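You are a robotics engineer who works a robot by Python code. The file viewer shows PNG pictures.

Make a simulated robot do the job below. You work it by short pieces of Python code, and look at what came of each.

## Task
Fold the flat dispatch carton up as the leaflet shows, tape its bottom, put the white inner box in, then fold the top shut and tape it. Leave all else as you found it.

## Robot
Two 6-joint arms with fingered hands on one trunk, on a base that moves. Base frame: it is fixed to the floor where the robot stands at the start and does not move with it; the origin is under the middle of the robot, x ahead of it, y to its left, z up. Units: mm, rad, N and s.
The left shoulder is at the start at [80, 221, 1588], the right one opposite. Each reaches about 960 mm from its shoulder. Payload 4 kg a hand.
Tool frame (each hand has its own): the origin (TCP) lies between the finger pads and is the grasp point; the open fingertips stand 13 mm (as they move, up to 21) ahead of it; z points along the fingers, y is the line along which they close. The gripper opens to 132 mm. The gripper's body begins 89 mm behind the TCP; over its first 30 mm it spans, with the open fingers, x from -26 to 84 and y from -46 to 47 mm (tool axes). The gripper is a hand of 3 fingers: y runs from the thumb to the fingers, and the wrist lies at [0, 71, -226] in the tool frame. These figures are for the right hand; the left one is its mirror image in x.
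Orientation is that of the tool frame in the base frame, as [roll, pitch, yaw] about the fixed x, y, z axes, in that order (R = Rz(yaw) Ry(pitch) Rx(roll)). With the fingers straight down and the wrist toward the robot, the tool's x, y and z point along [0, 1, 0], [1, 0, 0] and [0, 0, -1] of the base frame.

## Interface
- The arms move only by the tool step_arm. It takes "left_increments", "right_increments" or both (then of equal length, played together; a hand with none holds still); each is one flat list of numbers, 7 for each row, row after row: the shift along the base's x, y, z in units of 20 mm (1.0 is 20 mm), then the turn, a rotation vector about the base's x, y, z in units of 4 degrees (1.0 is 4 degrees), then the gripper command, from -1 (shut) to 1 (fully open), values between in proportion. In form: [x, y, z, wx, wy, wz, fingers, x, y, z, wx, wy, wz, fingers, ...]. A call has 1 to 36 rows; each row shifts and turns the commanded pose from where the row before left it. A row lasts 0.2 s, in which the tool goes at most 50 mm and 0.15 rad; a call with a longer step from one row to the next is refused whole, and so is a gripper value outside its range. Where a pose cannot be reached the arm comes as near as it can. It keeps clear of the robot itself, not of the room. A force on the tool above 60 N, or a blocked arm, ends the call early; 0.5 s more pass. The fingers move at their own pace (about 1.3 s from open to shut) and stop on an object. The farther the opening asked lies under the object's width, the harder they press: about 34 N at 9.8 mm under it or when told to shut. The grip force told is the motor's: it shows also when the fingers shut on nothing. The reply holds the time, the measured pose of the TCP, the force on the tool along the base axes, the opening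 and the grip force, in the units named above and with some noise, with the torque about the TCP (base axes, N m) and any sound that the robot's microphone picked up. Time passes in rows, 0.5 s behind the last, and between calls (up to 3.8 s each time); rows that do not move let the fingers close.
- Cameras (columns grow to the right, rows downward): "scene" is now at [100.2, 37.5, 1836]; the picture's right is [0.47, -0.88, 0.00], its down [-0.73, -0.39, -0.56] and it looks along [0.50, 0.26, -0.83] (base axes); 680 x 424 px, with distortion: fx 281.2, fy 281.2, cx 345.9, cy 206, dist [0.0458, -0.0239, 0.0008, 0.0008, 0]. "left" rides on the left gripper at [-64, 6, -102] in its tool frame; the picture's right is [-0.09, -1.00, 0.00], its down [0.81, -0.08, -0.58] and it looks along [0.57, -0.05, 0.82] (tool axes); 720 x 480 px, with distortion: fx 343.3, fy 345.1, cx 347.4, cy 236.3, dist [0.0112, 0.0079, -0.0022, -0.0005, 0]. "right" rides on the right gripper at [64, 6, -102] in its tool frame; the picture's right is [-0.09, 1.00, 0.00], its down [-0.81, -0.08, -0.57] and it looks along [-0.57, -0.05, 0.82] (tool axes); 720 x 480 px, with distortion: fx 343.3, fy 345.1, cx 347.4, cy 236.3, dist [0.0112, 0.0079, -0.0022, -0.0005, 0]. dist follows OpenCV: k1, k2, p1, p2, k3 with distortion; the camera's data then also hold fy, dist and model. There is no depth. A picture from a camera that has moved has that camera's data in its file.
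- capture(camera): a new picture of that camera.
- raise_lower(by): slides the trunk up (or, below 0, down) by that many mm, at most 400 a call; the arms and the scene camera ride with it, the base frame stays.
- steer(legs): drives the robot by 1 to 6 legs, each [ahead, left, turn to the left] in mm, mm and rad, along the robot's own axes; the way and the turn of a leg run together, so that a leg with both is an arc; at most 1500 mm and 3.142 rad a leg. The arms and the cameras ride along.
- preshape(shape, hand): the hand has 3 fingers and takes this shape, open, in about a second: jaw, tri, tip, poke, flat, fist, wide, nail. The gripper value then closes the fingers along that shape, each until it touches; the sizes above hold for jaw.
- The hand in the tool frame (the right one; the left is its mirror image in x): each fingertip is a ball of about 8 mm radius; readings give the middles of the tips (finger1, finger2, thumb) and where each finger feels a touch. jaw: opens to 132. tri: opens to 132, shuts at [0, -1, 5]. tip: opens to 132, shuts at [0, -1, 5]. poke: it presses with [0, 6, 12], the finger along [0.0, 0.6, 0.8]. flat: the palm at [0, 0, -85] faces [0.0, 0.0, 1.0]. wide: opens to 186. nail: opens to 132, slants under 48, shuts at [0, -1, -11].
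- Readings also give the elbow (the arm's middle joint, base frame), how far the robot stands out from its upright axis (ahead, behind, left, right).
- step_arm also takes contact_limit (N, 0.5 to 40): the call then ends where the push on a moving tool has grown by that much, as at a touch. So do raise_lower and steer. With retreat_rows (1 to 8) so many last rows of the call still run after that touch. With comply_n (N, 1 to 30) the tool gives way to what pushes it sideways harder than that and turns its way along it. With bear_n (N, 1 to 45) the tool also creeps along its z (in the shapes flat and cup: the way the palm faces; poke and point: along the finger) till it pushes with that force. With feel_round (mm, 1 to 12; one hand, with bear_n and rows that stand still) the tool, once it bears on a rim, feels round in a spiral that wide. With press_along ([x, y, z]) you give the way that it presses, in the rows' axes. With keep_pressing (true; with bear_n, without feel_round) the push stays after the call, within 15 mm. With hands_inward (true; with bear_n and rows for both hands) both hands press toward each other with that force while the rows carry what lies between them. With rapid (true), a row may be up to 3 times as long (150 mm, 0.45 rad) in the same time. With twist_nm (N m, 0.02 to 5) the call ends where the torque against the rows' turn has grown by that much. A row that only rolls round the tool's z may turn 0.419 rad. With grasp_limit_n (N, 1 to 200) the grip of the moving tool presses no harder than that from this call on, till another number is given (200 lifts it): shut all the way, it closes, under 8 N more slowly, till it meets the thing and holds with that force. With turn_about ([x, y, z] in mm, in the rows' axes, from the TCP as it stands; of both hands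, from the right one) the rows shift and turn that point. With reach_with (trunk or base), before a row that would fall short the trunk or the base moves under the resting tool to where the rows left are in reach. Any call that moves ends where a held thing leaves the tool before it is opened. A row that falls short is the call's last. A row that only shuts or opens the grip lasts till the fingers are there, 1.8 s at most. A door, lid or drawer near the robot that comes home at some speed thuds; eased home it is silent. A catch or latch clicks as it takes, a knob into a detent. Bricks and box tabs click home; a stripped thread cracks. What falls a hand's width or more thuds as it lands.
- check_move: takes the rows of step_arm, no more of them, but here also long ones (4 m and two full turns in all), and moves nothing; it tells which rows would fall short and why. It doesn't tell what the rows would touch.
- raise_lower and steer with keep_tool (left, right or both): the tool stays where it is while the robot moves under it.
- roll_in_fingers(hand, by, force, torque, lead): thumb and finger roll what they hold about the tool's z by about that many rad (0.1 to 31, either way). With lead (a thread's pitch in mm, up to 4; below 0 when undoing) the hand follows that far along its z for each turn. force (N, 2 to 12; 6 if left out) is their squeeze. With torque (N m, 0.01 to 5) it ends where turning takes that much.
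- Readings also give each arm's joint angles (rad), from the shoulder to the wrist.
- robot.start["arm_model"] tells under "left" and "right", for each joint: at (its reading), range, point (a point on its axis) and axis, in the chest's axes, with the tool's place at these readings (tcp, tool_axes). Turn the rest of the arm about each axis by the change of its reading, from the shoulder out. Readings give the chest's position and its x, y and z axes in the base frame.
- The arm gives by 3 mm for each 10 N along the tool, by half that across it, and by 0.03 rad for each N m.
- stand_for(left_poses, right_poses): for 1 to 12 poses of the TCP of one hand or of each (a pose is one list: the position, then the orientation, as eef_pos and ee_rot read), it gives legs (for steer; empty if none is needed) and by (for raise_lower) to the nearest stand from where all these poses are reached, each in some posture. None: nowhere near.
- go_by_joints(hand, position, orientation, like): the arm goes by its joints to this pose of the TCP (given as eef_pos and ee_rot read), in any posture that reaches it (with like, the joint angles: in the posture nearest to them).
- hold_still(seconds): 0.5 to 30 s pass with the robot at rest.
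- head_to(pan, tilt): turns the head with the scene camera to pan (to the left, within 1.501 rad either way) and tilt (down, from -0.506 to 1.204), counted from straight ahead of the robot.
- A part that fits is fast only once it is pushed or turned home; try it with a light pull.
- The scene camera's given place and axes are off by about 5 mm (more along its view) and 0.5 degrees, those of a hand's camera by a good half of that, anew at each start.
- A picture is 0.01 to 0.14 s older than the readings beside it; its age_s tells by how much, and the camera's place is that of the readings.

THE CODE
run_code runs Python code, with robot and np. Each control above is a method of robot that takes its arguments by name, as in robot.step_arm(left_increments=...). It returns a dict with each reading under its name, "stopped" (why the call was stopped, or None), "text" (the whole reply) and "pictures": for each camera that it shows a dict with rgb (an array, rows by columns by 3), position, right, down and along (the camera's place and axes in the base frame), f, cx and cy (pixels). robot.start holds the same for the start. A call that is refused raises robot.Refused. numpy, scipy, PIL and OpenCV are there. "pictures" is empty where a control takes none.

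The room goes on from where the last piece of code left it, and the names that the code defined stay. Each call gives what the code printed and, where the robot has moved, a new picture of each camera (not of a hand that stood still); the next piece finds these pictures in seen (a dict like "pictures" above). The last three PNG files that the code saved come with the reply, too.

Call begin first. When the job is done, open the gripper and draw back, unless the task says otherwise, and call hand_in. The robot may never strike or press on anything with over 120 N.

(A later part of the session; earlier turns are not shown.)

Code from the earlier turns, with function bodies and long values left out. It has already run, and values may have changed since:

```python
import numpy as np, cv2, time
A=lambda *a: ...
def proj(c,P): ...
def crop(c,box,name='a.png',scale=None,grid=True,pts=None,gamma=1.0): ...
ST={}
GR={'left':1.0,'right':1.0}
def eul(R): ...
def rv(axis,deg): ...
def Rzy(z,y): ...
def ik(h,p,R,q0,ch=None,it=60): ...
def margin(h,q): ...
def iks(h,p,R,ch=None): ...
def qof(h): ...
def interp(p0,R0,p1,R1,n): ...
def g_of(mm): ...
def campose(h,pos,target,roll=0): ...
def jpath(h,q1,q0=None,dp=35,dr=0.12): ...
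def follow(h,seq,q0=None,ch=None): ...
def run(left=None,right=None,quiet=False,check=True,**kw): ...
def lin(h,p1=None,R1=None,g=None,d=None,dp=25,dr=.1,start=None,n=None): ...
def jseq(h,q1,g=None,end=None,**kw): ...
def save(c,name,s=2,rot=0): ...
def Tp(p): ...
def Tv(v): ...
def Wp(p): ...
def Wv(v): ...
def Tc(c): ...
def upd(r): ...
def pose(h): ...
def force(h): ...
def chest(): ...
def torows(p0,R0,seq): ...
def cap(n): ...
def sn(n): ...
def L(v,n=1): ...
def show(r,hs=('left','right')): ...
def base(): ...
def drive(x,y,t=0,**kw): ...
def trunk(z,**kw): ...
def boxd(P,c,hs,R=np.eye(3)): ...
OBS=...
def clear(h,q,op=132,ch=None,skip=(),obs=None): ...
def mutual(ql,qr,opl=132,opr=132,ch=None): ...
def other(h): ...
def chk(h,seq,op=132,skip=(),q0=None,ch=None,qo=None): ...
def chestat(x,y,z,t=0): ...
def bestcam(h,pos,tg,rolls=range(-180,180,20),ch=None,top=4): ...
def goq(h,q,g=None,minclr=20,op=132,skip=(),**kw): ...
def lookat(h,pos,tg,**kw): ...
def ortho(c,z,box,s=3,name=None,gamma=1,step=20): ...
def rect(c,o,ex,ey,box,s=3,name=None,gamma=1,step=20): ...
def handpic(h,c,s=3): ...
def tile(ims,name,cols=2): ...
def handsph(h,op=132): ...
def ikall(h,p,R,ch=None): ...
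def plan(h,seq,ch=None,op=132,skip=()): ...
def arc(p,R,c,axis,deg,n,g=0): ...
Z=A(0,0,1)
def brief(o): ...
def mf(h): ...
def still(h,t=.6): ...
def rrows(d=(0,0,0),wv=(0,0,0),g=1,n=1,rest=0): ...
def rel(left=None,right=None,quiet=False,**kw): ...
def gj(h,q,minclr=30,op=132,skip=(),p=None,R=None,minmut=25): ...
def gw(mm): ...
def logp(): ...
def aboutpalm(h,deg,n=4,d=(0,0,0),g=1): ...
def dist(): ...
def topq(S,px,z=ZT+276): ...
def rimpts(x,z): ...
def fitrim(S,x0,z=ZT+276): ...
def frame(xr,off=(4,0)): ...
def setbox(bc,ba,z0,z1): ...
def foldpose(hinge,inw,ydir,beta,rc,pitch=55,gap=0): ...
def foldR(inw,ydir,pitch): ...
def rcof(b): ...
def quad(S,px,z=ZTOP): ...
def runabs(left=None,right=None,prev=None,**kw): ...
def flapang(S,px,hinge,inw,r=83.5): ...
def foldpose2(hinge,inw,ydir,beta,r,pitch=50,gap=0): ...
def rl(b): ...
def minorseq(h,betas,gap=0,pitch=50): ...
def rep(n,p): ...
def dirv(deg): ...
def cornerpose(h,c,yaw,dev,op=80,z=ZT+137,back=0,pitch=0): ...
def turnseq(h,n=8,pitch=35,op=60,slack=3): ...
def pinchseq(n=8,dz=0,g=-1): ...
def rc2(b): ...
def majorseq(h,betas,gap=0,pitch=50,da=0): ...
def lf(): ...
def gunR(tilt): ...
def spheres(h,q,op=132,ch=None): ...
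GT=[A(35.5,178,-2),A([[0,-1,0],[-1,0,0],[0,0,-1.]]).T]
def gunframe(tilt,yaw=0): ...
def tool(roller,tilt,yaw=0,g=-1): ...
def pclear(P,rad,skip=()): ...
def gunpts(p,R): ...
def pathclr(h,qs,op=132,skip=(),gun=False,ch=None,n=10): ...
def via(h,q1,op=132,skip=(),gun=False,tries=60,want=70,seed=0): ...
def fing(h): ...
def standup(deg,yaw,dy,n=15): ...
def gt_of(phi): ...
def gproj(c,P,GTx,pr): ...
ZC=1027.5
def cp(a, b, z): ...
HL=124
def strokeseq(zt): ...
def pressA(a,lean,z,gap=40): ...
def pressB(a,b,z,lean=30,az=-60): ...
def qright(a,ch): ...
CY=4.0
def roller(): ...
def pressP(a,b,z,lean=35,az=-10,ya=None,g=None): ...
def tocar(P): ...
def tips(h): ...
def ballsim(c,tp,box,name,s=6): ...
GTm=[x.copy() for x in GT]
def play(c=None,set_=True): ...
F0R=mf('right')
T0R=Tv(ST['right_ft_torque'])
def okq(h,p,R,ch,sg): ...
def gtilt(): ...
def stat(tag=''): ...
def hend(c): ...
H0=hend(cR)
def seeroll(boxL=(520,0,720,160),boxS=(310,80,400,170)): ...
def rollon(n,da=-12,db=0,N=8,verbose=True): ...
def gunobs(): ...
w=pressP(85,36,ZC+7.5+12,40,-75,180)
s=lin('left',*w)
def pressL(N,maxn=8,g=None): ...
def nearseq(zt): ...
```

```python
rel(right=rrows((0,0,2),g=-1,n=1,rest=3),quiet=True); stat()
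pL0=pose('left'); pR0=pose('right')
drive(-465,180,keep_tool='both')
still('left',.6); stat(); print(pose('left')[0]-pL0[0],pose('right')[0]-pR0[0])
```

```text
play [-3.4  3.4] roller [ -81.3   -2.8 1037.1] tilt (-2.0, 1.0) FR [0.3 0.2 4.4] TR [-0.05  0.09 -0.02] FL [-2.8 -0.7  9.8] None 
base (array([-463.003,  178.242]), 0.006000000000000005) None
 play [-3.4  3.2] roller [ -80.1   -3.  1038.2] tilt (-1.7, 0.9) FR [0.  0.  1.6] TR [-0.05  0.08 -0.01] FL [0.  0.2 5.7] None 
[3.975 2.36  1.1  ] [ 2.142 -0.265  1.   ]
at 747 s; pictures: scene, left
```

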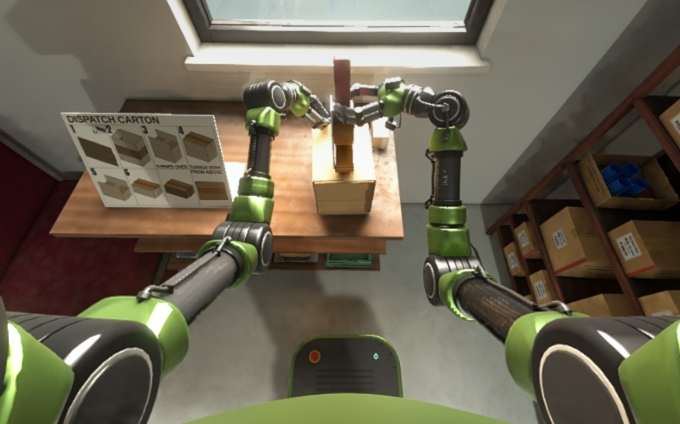

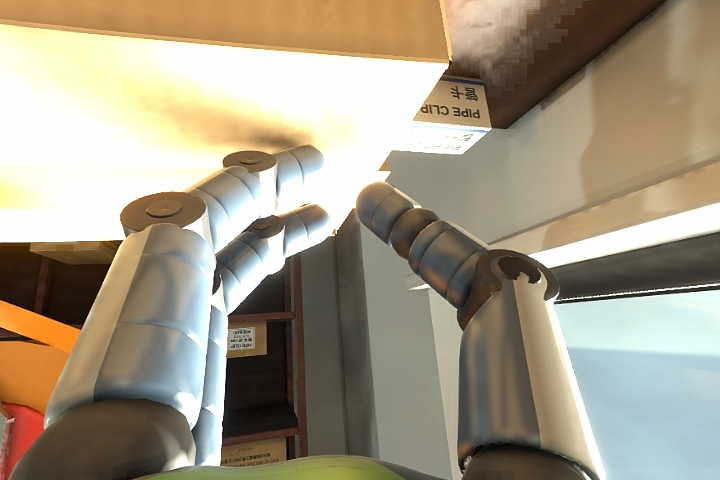

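```python
pressL(10)
rel(right=rrows((0,0,-2.5),g=-1,n=1,rest=3),quiet=True); stat()
rollon(3,da=-10,N=7.5)
cL,cS=seeroll((0,0,360,240),(300,130,390,220))
print(proj(cS,A([cp(-124,84.5,1024),cp(-124,0,1024),cp(-124,-84.5,1024),cp(-124,0,838)])).round(1).tolist())
crop(cS,(300,130,390,220),'a.png')
```

```text
-2.7 [-2.2 -0.5  5.4] [1038.7 1054.5 1050.6]
-2.9 [-3.6 -1.   9.4] [1037.3 1053.2 1049.3]
 play [-3.7  3.2] roller [ -81.    -2.  1036.8] tilt (-1.8, 0.6) FR [0.6 0.7 5.4] TR [-0.04  0.08  0.02] FL [-3.  -1.3  9.7] None 
 play [-3.4  2.6] roller [ -92.3   -1.8 1036.4] tilt (-1.3, 0.9) FR [0.8 0.1 7.8] TR [ 0.01  0.15 -0.01] FL [-2.3 -0.8  9.2] None 
 play [-3.7  2.6] roller [-102.5   -3.  1037.7] tilt (-1.3, 0.5) FR [1.1 0.4 7.6] TR [-0.03  0.13 -0.03] FL [-1.9 -0.9  9.1] None rip
 play [-2.9  1.6] roller [-115.7   -4.8 1036. ] tilt (-0.0, 1.4) FR [0.5 0.8 7. ] TR [-0.01  0.22 -0.02] FL [-2.  -0.8  9.3] None 
[[313.0, 182.8], [343.5, 181.2], [373.9, 179.5], [343.9, 212.9]]
at 754 s; pictures: scene, right, b.png, a.png
```

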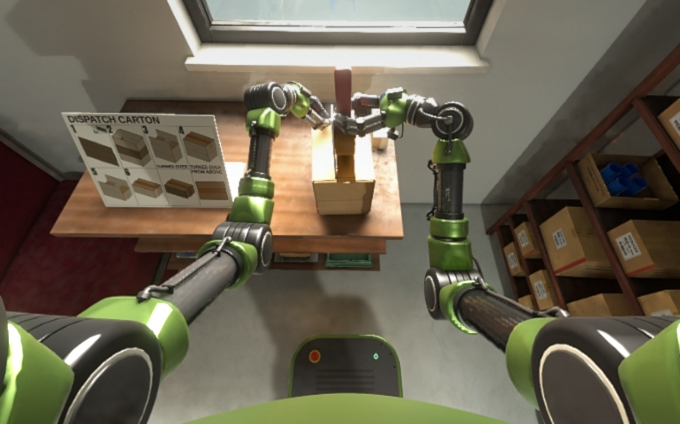

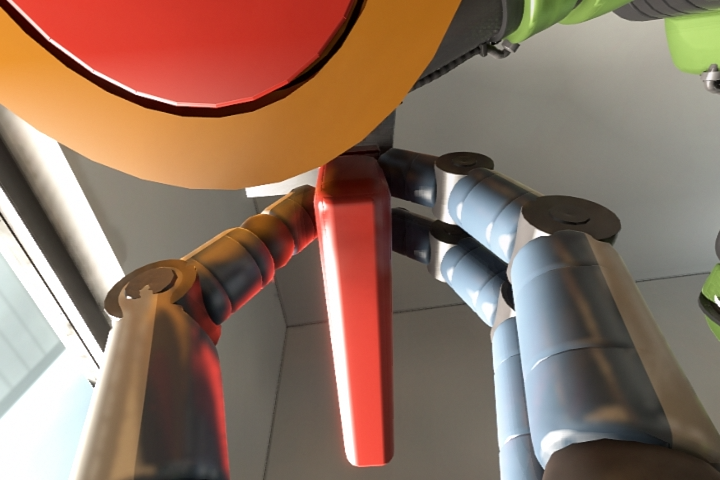

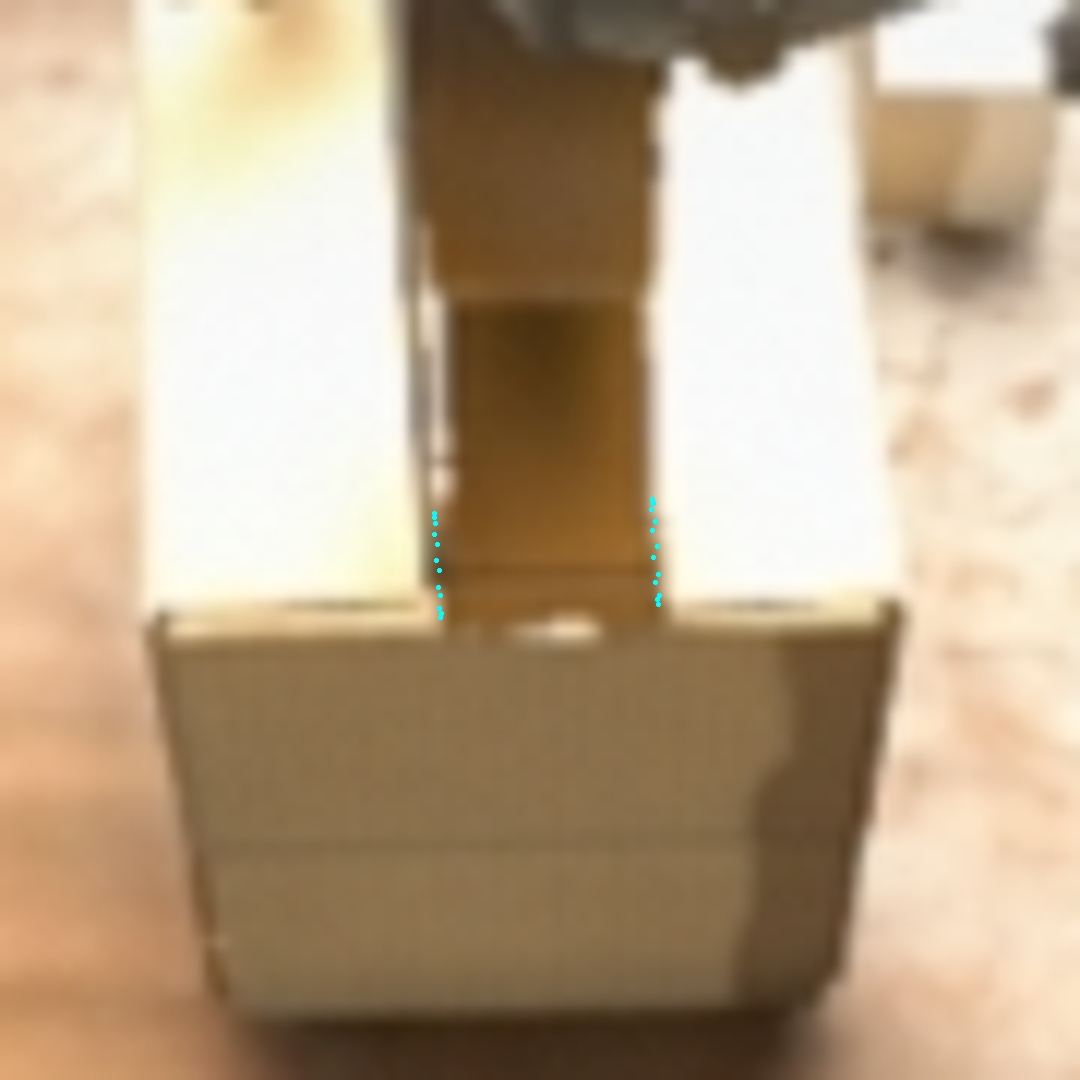

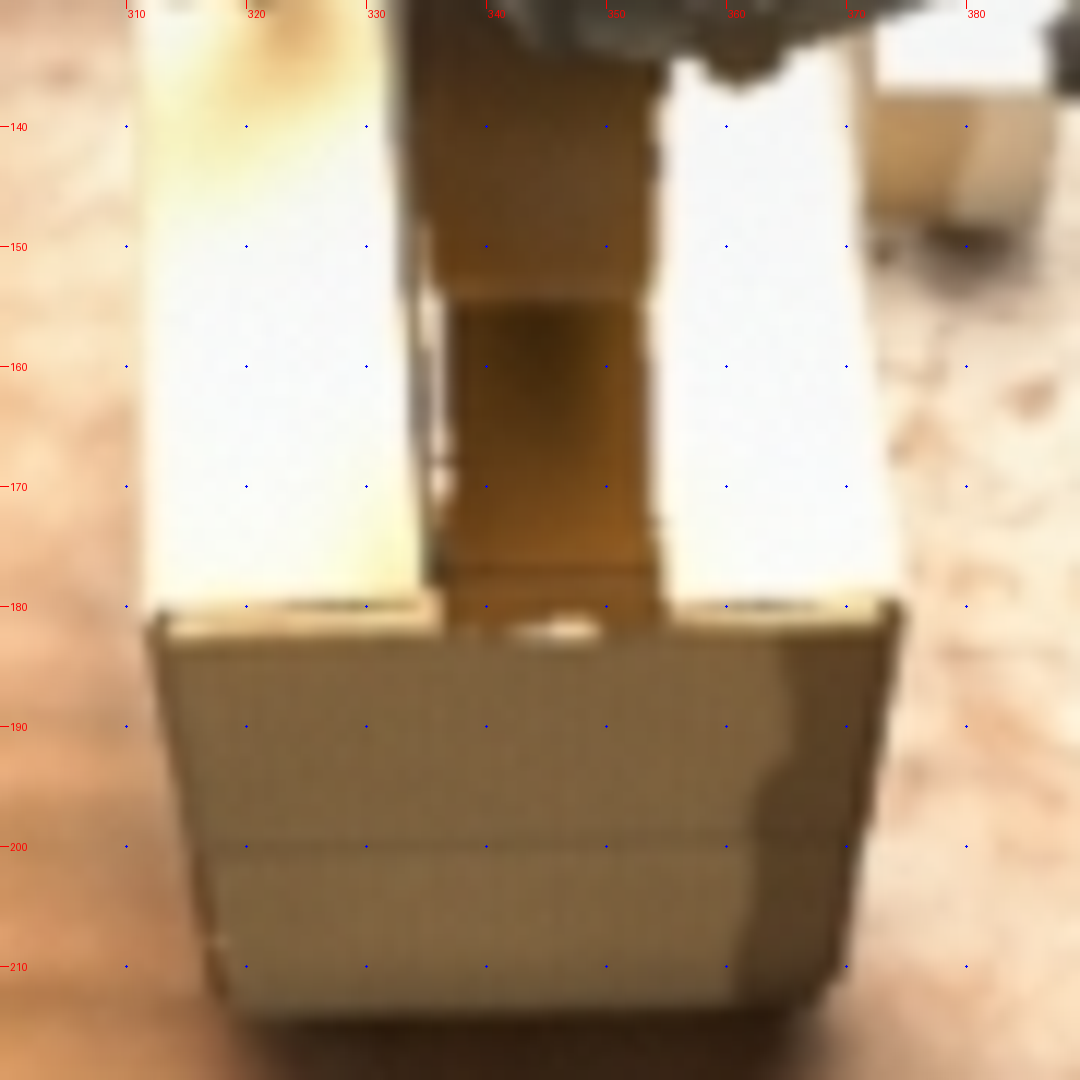

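```python
def aim(a,b,z,t,yaw=None,dp=10,dr=.06,rest=3,**kw):
    p,R,_=tool(cp(a,b,z),t,CY if yaw is None else yaw)
    run(right=lin('right',p,R,-1,dp=dp,dr=dr)+[(p,R,-1)]*rest,quiet=True,**kw); stat()
rel(right=rrows((0,0,4.5),g=-1,n=2,rest=3),quiet=True); stat()
OBS.pop('gunA'); OBS.pop('gunB')
aim(-118,-2,1040.5,-20,dp=15)
aim(-124,-2,1040,-40,dp=15)
aim(-133,-2,1036,-60,yaw=3,dp=15)
```

```text
play [-3.7  3.2] roller [-110.2   -2.  1038.5] tilt (-1.8, 0.6) FR [0.3 0.4 0.3] TR [-0.02  0.01 -0.02] FL [-2.  -0.3  9.8] None 
 play [-3.7  2.4] roller [-120.3   -1.8 1039.7] tilt (-19.1, 0.1) FR [0.2 0.  0.2] TR [-0.03  0.07  0.02] FL [-1.4 -0.8  9.2] None 
 play [-3.4  1.6] roller [-125.6   -2.2 1039.6] tilt (-39.1, -0.1) FR [-0.   0.1  0.1] TR [-0.03  0.13  0.  ] FL [-1.8 -0.4  9.9] None 
 play [ 5.9 -7.6] roller [-157.3  -29.8 1018.2] tilt (-50.9, 5.3) FR [-0.2 -0.1 -0.1] TR [-0.01  0.2  -0.01] FL [-1.5 -0.1 11. ] None
at 762 s; pictures: scene, right
```

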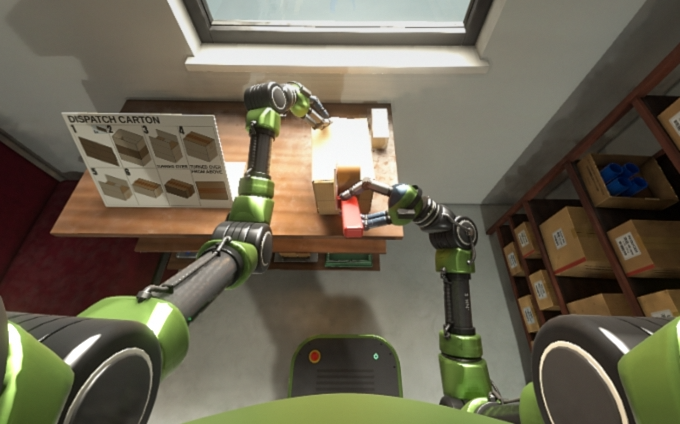

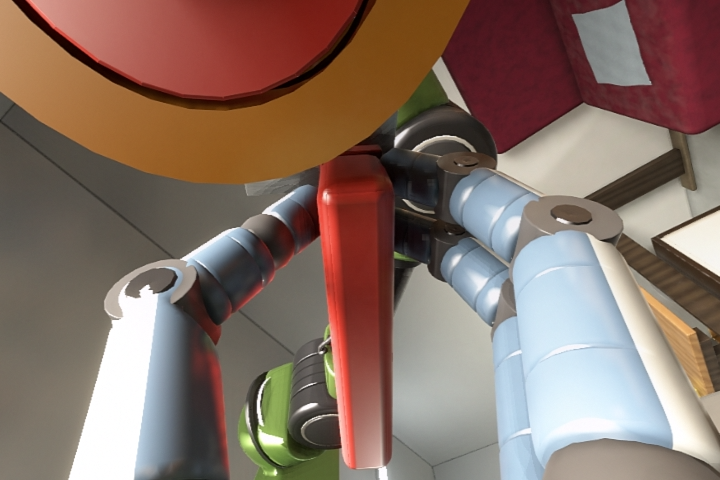

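```python
LASTPL=[-3.4,1.3]
def play(c=None,set_=True,val=None):
    if val is None:
        try:
            u,v=hend(c or cap('right')); val=[-(v-H0[1])/4.1,(u-H0[0])/3.8]
        except Exception: val=[99,99]
        if abs(val[0]-LASTPL[0])>3 or abs(val[1]-LASTPL[1])>5.5: print('(readout rejected)',end=' '); val=LASTPL[:]
    dphi,dpsi=val; LASTPL[:]=val
    Rgt=GTm[1].T; og=-Rgt@GTm[0]; cc=A([0,0,4.]); Q=rv(A([0,0,1.]),-dpsi)@rv(A([0,1.,0]),dphi)
    Rgt=Q@Rgt; og=cc+Q@(og-cc)
    GT[:]=[-Rgt.T@og,Rgt.T]
    return round(dphi,1),round(dpsi,1)
play(val=[-3.4,1.3]); print(roller(),gtilt())
aim(-139,-2,1029,-75,yaw=2.5,dp=15)
aim(-141,-2,1019,-88,yaw=2.2,dp=15)
```

```text
[-133.4   -1.6 1036.4] (-60.0, 0.3)
 play [-2.7 -0.8] roller [-143.7   -4.3 1020. ] tilt (-72.6, -0.2) FR [-0.3 -0.1 -0.2] TR [-0.06  0.2   0.01] FL [-1.1 -0.7  9.5] None 
 play [-2.9  0.3] roller [-139.2   -0.4 1025.2] tilt (-89.5, 0.1) FR [-0.2 -0.1  0.1] TR [-0.02  0.22  0.03] FL [-1.7  0.2 10.8] None
at 766 s; pictures: scene, right
```

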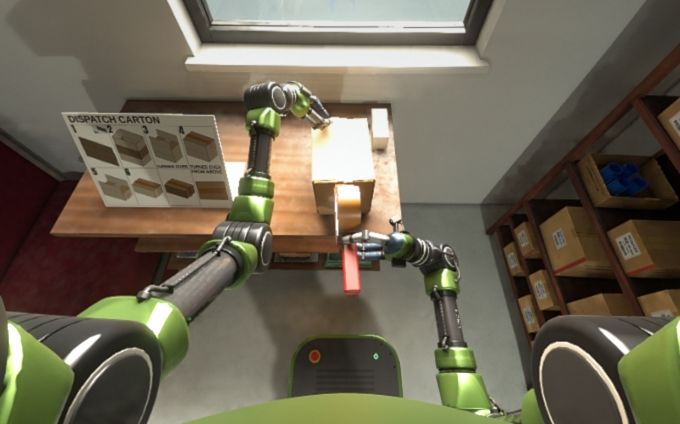

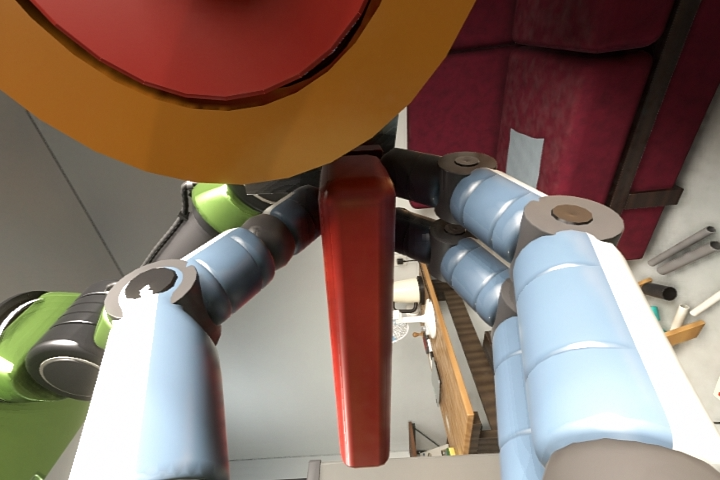

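```python
rel(right=rrows((0,0,-3),g=-1,n=1,rest=3),quiet=True); stat()
for i in range(8):
    fx=-(mf('right')-F0R)[0]
    if fx>4.8: break
    rel(right=rrows(dirv(CY)*(2.5 if fx<3 else 1.5),g=-1,n=1,rest=4),quiet=True); stat()
cS=cap('scene'); crop(cS,(300,150,390,240),'a.png')
```

```text
play [-2.9  0.3] roller [-139.4   -1.3 1022.3] tilt (-89.3, 0.1) FR [0.1 0.1 0.2] TR [-0.02  0.21  0.04] FL [-1.2 -0.4 10.4] None 
 play [-2.9  0.3] roller [-137.7   -0.8 1021.4] tilt (-89.5, 0.1) FR [-0.1  0.5  0.1] TR [-0.05  0.19 -0.02] FL [-1.3 -0.4 10.2] None 
 play [-2.9  0.3] roller [-133.5   -1.2 1021.8] tilt (-89.4, 0.1) FR [-0.2 -0.4 -0. ] TR [-0.01  0.22  0.02] FL [-1.2 -0.  10.7] None 
 play [-2.4 -0.3] roller [-132.    -3.3 1020.6] tilt (-88.8, 0.1) FR [-1.6  0.1  0.1] TR [-0.02  0.29  0.  ] FL [-0.6 -0.2 10.1] None 
 play [-2.  -1.1] roller [-131.    -2.9 1017.8] tilt (-88.0, 0.0) FR [-2.7 -0.2  0.5] TR [-0.06  0.28 -0.05] FL [ 0.1 -0.4  9.6] None 
 play [-1.7 -1.8] roller [-130.6   -3.3 1013.6] tilt (-87.1, -0.1) FR [-3.9 -0.6  0.1] TR [-0.04  0.33 -0.07] FL [ 1.4 -0.4  9.1] None rip
 play [-1.5 -2.4] roller [-129.1   -3.3 1011.2] tilt (-86.4, -0.1) FR [-4.7 -0.4  0.6] TR [-0.05  0.38 -0.01] FL [ 2.7 -0.3  8.4] None 
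 play [-1.2 -2.9] roller [-129.6   -7.4 1010. ] tilt (-85.7, -0.1) FR [-5.9 -0.8  0.7] TR [-0.05  0.37  0.01] FL [2.9 0.2 9.4] None
at 775 s; pictures: scene, right, a.png
```

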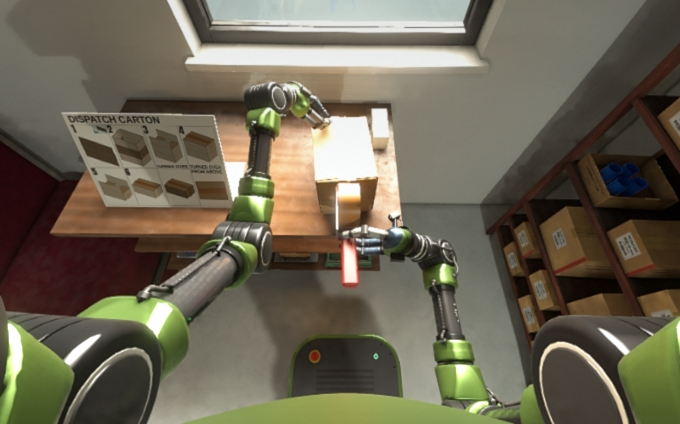

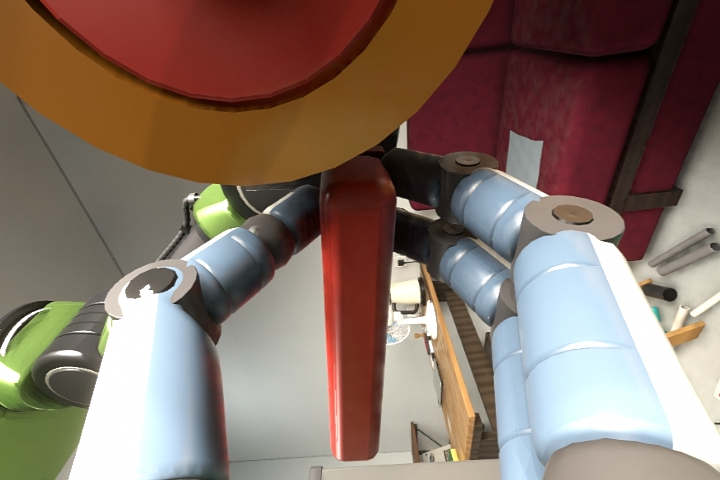

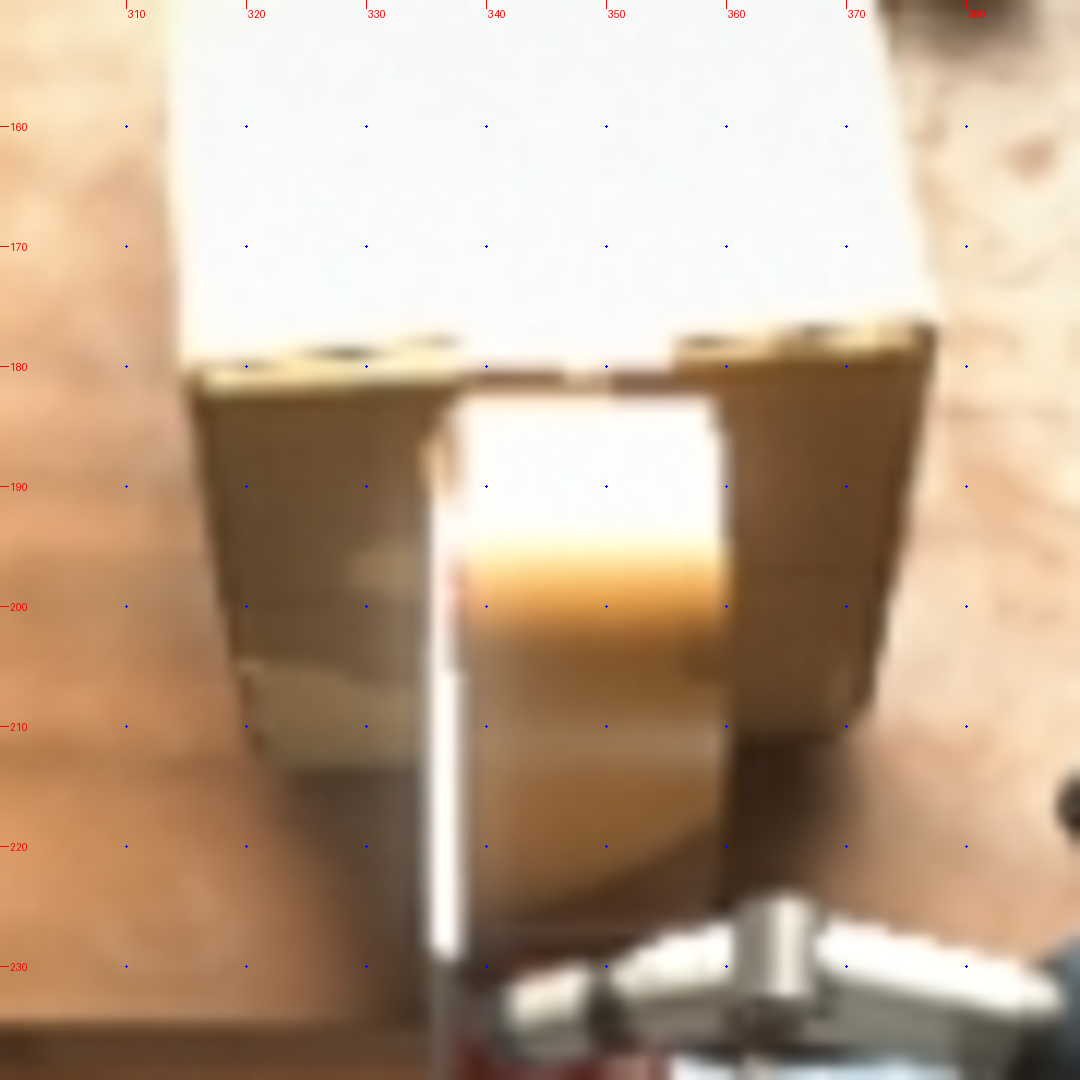

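```python
rel(left=rrows((0,0,-2),g=GR['left'],n=1,rest=3),quiet=True); stat()
def rollwall(n,dz=-7,N=5.2):
    for i in range(n):
        fx=-(mf('right')-F0R)@dirv(CY); da=float(np.clip((N-fx)/1.2*.7,-1.2,1.2))
        rel(right=rrows(dirv(CY)*da+A([0,0,dz]),g=-1,n=2,rest=4),quiet=True); stat()
rollwall(4)
cS=cap('scene'); crop(cS,(300,150,390,240),'a.png')
```

```text
play [-1.5 -2.9] roller [-129.4   -6.8 1010.2] tilt (-85.8, -0.1) FR [-4.9 -0.7  0.7] TR [-0.06  0.38 -0.06] FL [ 2.7 -0.1 12.4] None 
 play [-2.4 -3.2] roller [-128.5   -1.6 1001.9] tilt (-85.6, -0.2) FR [-5.2 -0.6  0.8] TR [-0.06  0.43  0.01] FL [ 3.2 -0.4 12.3] None rip
 play [-3.2 -3.7] roller [-127.7    1.7  995.5] tilt (-85.1, -0.3) FR [-6.4 -0.1  0.5] TR [-0.02  0.42  0.02] FL [ 3.8  0.2 11.9] None 
 play [-3.7 -3.2] roller [-128.2    2.3  989.5] tilt (-85.6, -0.3) FR [-5.4 -0.6  0.6] TR [-0.06  0.42  0.02] FL [ 3.6  0.5 12.7] None rip
 play [-3.7 -3.4] roller [-129.5    3.4  980. ] tilt (-85.2, -0.3) FR [-5.3 -0.6  0.6] TR [-0.06  0.35  0.  ] FL [ 3.9  0.4 12.2] None
at 781 s; pictures: scene, right, a.png
```

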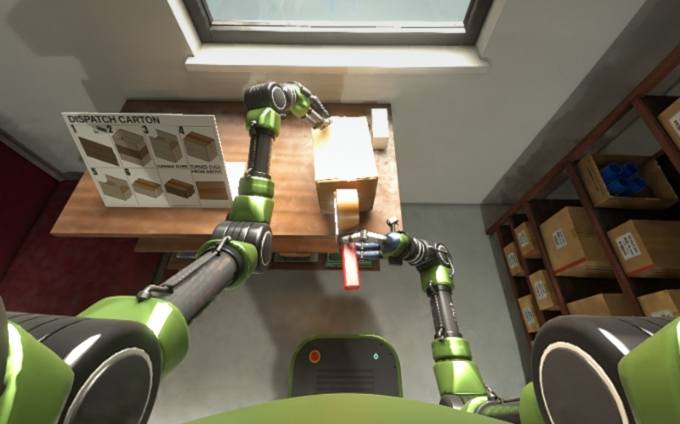

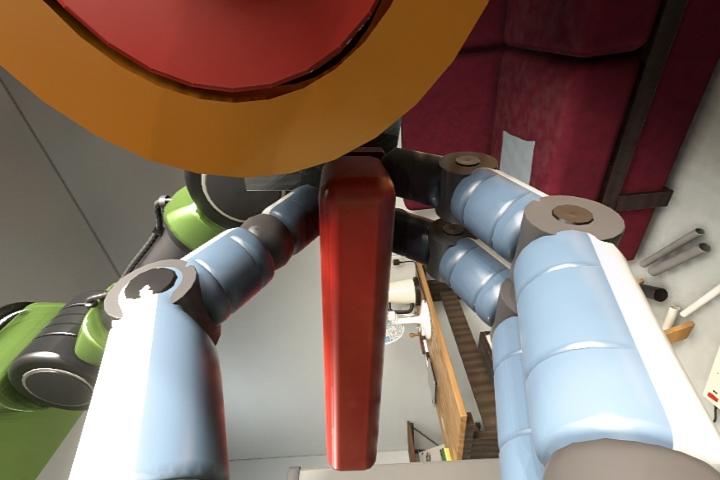

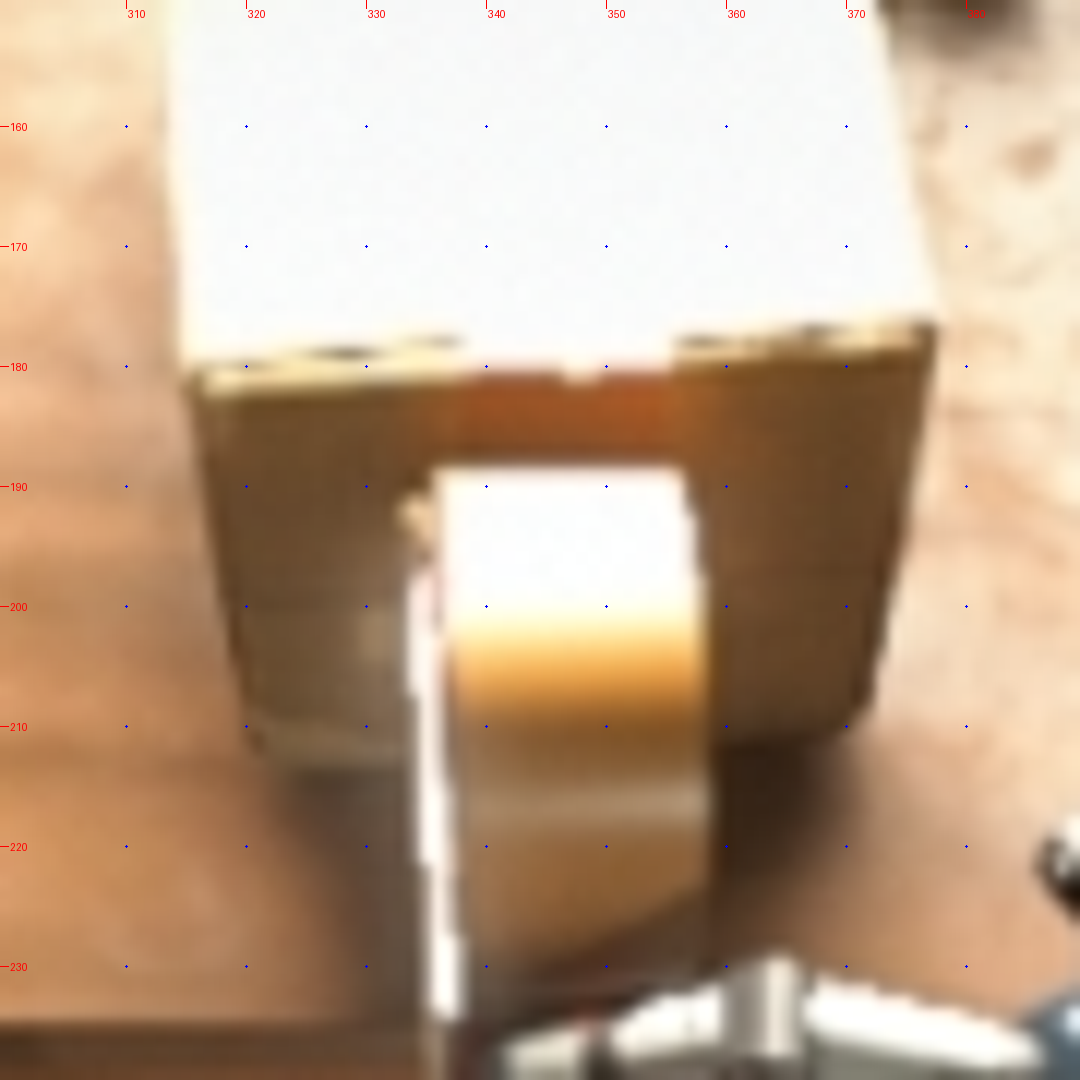

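```python
for i in range(4):
    rel(right=rrows(dirv(CY)*-2,g=-1,n=1,rest=4),quiet=True); stat()
    if -(mf('right')-F0R)[0]<.5: break
```

```text
play [-3.7 -2.9] roller [-129.5    2.6  982.3] tilt (-86.0, -0.2) FR [-2.1  0.1 -0.2] TR [-0.05  0.33  0.04] FL [ 3.9  0.  12.5] None 
 play [-2.9 -2.1] roller [-128.6   -0.4  985.4] tilt (-87.0, -0.1) FR [0.2 0.3 0.1] TR [-0.04  0.18  0.03] FL [ 3.1  0.3 12.8] None
at 784 s; pictures: scene
```

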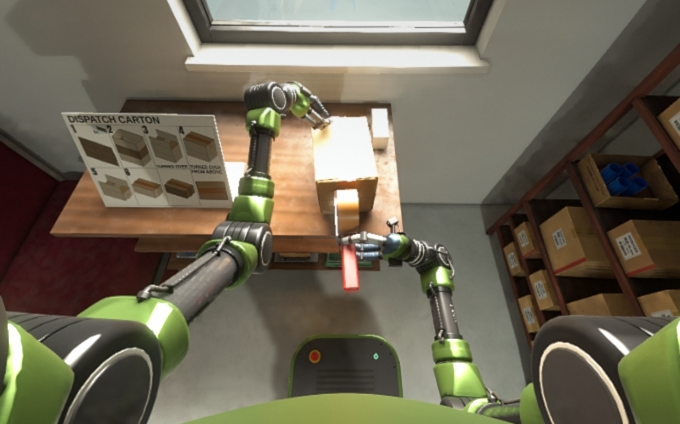

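```python
aim(-132,-1,968,-80,yaw=4,contact_limit=3)
aim(-132,-1,956,-65,yaw=4,contact_limit=3)
aim(-132,-1,954.5,-52,yaw=4,contact_limit=3)
cS=cap('scene'); crop(cS,(300,150,390,240),'a.png')
```

```text
play [-2.9 -1.8] roller [-133.2   -1.8  971.4] tilt (-80.3, -0.1) FR [0.2 0.3 0.2] TR [-0.04  0.22  0.01] FL [ 2.4  0.6 14. ] None 
 play [-1.5 -2.4] roller [-134.9   -6.   951.7] tilt (-64.4, 0.4) FR [0.3 0.2 0.1] TR [-0.05  0.19  0.02] FL [ 3.1 -0.1 13. ] None 
 play [-3.2 -4.7] roller [-136.3    6.   949.5] tilt (-49.7, -1.2) FR [-0.1  0.2  0.1] TR [-0.03  0.19 -0.05] FL [ 2.7  0.2 13.2] None
at 790 s; pictures: scene, right, a.png
```

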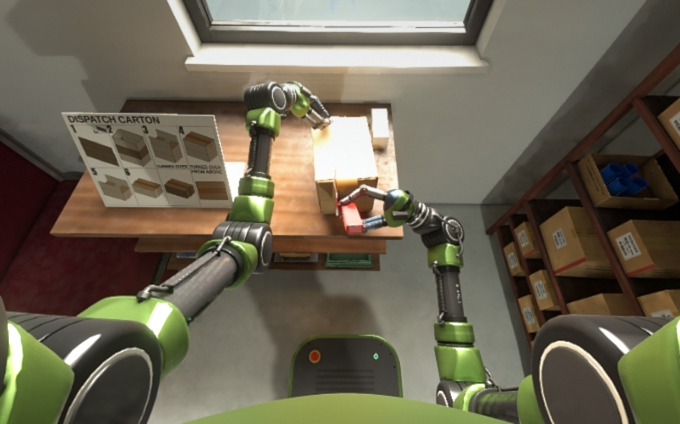

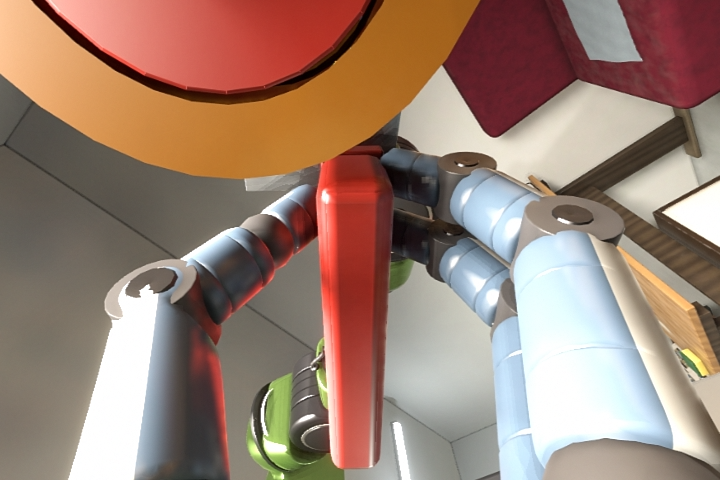

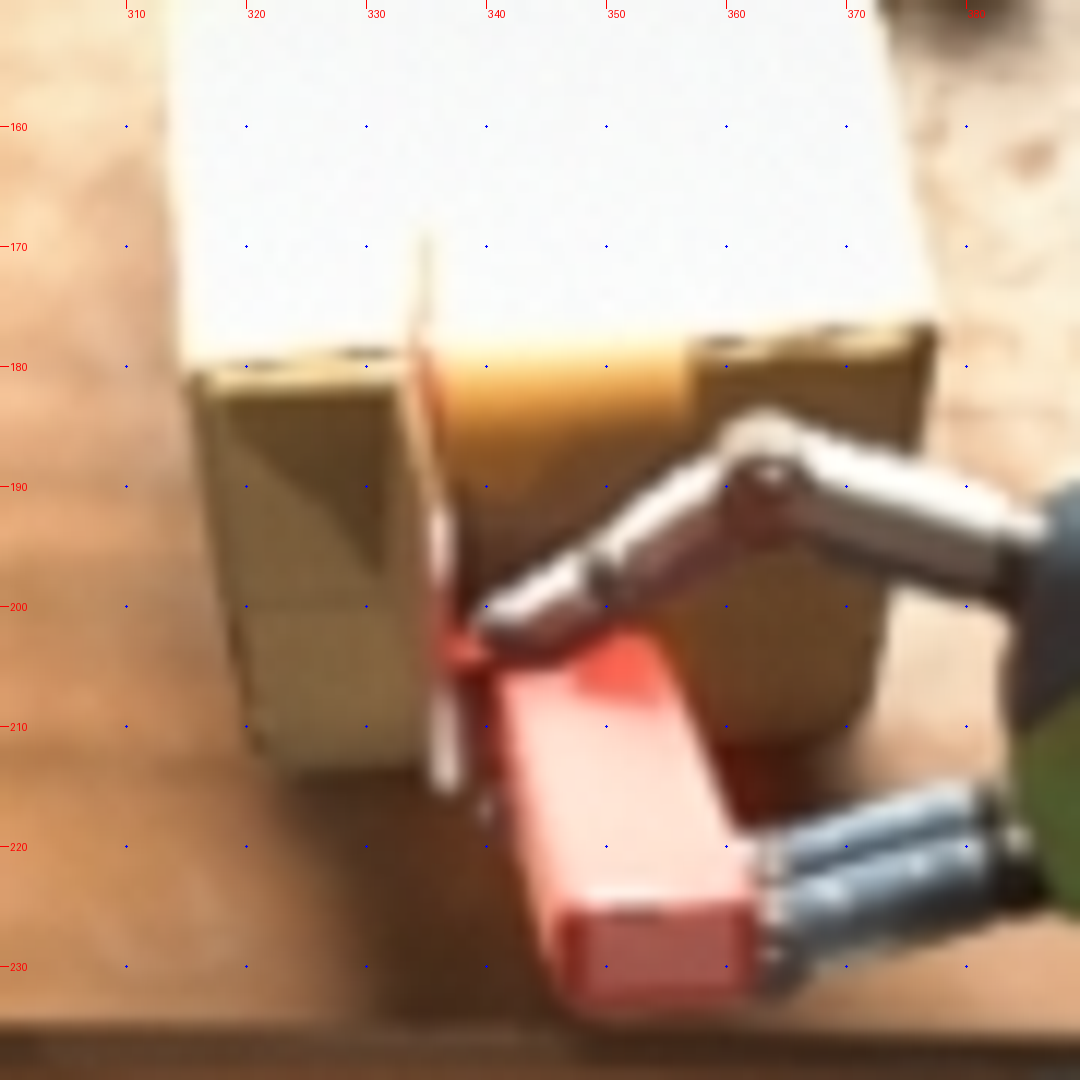

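```python
FIX=[-3.4,-1.5]
def stat(tag=''):
    pl=play(val=FIX[:] if FIX else None); 
    print(tag,'play',A(pl),'roller',roller(),'tilt',gtilt(),'FR',(mf('right')-F0R).round(1),'TR',(Tv(ST['right_ft_torque'])-T0R).round(2),'FL',mf('left').round(1),ST.get('stopped'), ST.get('heard',''))
    return ST.pop('heard','')
stat()
def bladex(t): return 25.6*np.cos(np.radians(t))+11.2*np.sin(np.radians(t))
def aim(a,b,z,t,yaw=None,dp=10,dr=.06,rest=3,**kw):
    p,R,_=tool(cp(a,b,z),t,CY if yaw is None else yaw)
    run(right=lin('right',p,R,-1,dp=dp,dr=dr)+[(p,R,-1)]*rest,quiet=True,**kw); return stat()
for t in (-46,-41,-37):
    h=aim(-117-max(12,bladex(t))-1.5,-1,955,t,yaw=4,contact_limit=3)
    if h and h!='rip' or np.linalg.norm(mf('right')-F0R)>2: break
```

```text
play [-3.4 -1.5] roller [-128.2    6.6  956.1] tilt (-52.9, -1.1) FR [-0.1  0.2  0.1] TR [-0.03  0.19 -0.05] FL [ 2.7  0.2 13.2] None 
 play [-3.4 -1.5] roller [-130.8   -2.7  955.9] tilt (-46.1, 0.2) FR [ 0.2  0.1 -0. ] TR [-0.07  0.21  0.  ] FL [ 2.6 -0.2 13.2] None 
 play [-3.4 -1.5] roller [-129.8   -0.8  957.1] tilt (-43.0, -0.2) FR [ 0.2  0.1 -0. ] TR [-0.06  0.29  0.01] FL [ 2.6 -0.2 13.2] stopped in row 3 (right hand): the force on the tool changed by as much as was asked; the commanded pose now lies on the row's line, as far along as the tool got 
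 play [-3.4 -1.5] roller [-132.5    0.7  956.1] tilt (-41.6, -0.4) FR [ 0.2  0.1 -0. ] TR [-0.03  0.2  -0.02] FL [ 2.6 -0.2 13.2] stopped in row 2 (right hand): the force on the tool changed by as much as was asked; the commanded pose now lies on the row's line, as far along as the tool got
at 794 s; pictures: scene, right
```

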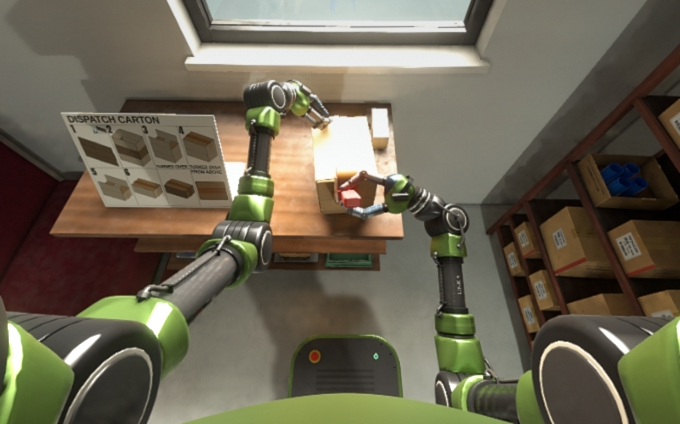

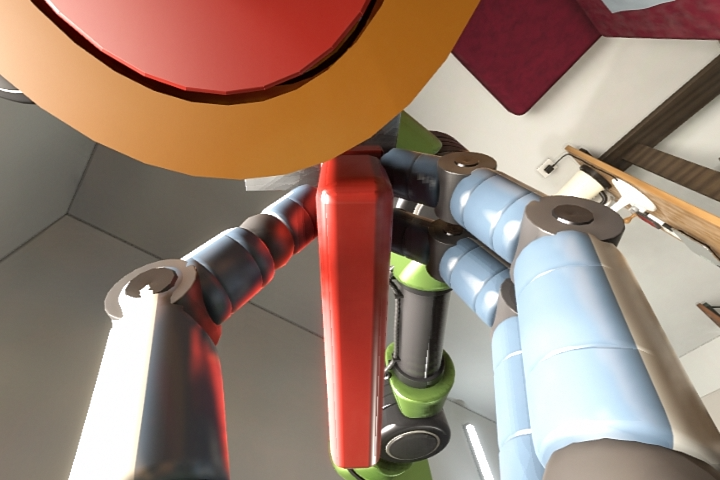

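```python
def ft(n=4):
    Fs=[];Ts=[]
    for i in range(n):
        r=upd(robot.hold_still(seconds=.5)); Fs.append(mf('right')); Ts.append(Tv(ST['right_ft_torque']))
    return np.mean(Fs,0)-F0R,np.mean(Ts,0)
F,T=ft(); p,R=pose('right'); G=R@GT[1].T; o=p-G@GT[0]
Tg=np.cross((o+G@A([58,114,0])-p)/1000,A([0,0,-4.05]))
print(F.round(2),T.round(3),Tg.round(3),(T-Tg).round(3),mf('left'))
print('blade',tocar(o+G@A([25.6,11.2,0])),'roll',tocar(o+G@A([61.5,104.5,0])),'tcp',tocar(p)); stat()
```

```text
[0.07 0.02 0.14] [-0.005  0.229 -0.008] [-0.016  0.245  0.   ] [ 0.01  -0.017 -0.008] [-0.477 -0.42  -0.36 ]
blade [[-120.8    0.5  981.8]] roll [[-156.    -0.3 1075.3]] tcp [[-225.7   -0.  1118. ]]
 play [-3.4 -1.5] roller [-132.5    0.6  956.4] tilt (-41.7, -0.3) FR [ 0.1 -0.  -0.1] TR [-0.06  0.15  0.  ] FL [-0.5 -0.4 -0.4] None
at 796 s; pictures: scene
```

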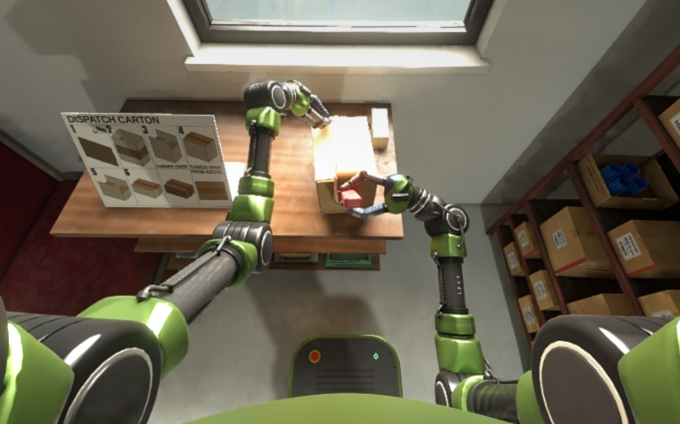

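```python
gunobs()
rel(left=rrows(dirv(CY+90)*15+A([0,0,30]),g=g_of(8),n=3),quiet=True)
zt=dirv(CY-90)*np.sin(np.radians(50))-Z*np.cos(np.radians(50)); Rv=Rzy(zt,dirv(CY+185))
w1=(cp(20,160,1090),pose('left')[1],1); w2=(cp(-125,150,1080),Rv,1); w3=(cp(-130,130,1020),Rv,1)
s=lin('left',w1[0],w1[1],g_of(8)); s+=lin('left',*w2,start=w1[:2]); s+=lin('left',*w3,start=w2[:2])
print(chk('left',s,op=132))
for s_ in (w1,w2,w3):
    q=okq('left',s_[0],s_[1],None,-1); print(None if q is None else (np.round(q,2),clear('left',q,132)))
```

```text
{'err': np.float64(0.0), 'mar': 0.16, 'clr': (26, 'carton', 4), 'mut': (116, 0, 0), 'q': [0.22, 0.04, 0.0, 1.98, 0.75, -1.3, -2.83]}
(array([ 0.17,  0.4 ,  0.  ,  1.75,  0.55, -1.24, -2.84]), (68, 'carton', 0))
(array([ 0.27,  0.13,  0.  ,  2.06,  0.76, -1.46, -2.74]), (69, 'carton', 8))
(array([ 0.22,  0.04,  0.  ,  1.98,  0.75, -1.3 , -2.83]), (33, 'carton', 8))
at 797 s; pictures: scene, left
```

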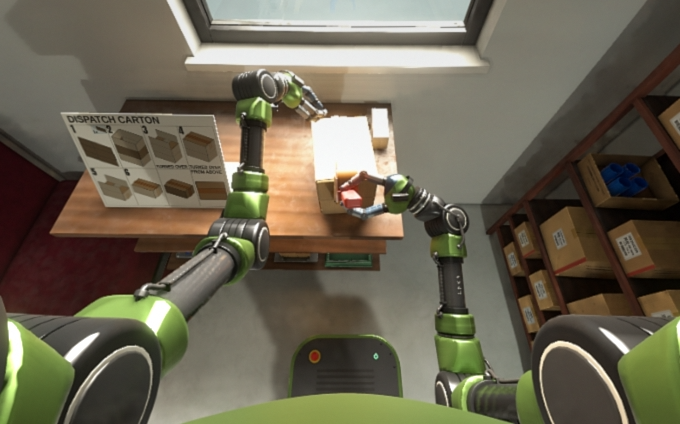

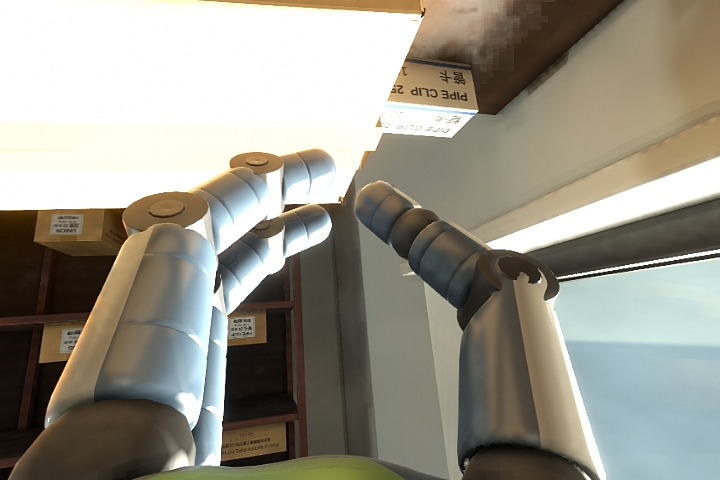

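```python
run(left=s+[s[-1]]*2,quiet=True)
cL=cap('left'); 
def sideview(c,b,name='a.png',box=(-260,-60,900,1150),s=4,gamma=.7):
    return rect(c,cp(0,b,0),dirv(CY),Z,box,s,name,gamma)
sideview(cL,24)
```

```text
at 801 s; pictures: scene, left, a.png
```

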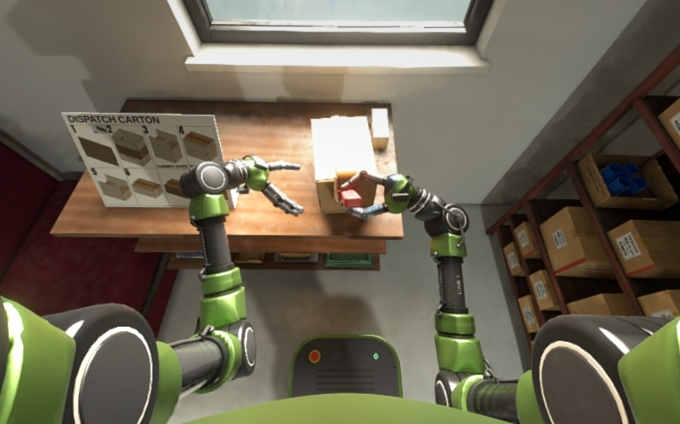

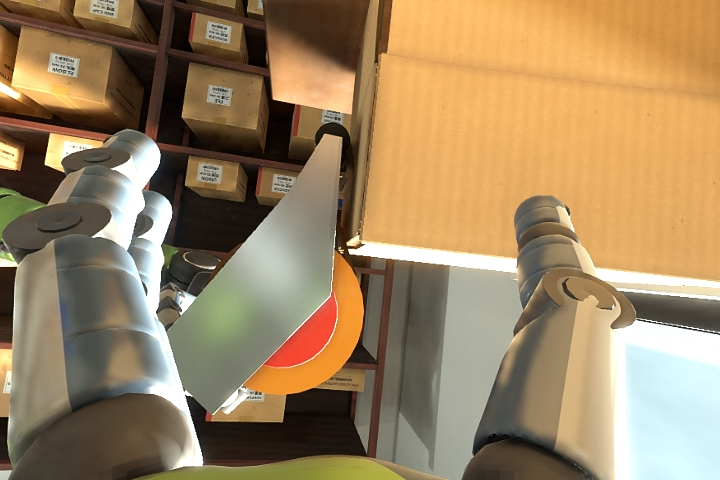

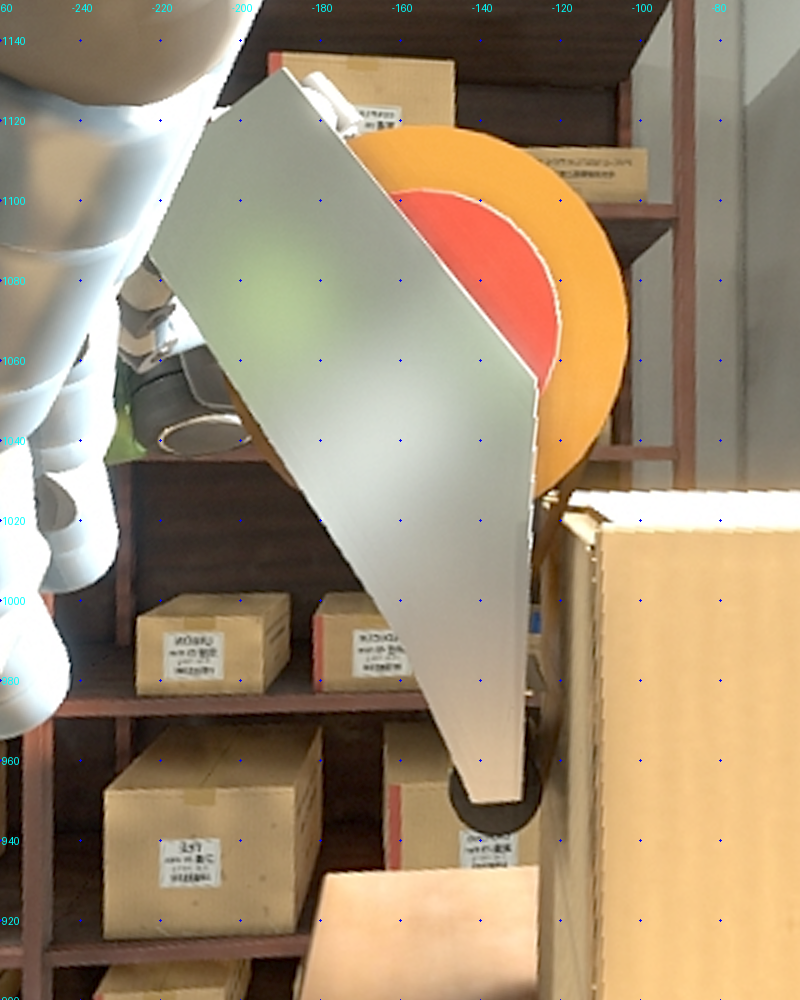

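```python
sideview(cL,24,'a.png',(-160,-100,935,1040),10,.5)
crop(cL,(310,115,380,260),'b.png',gamma=.5)
```

```text
at 801 s; pictures: a.png, b.png
```

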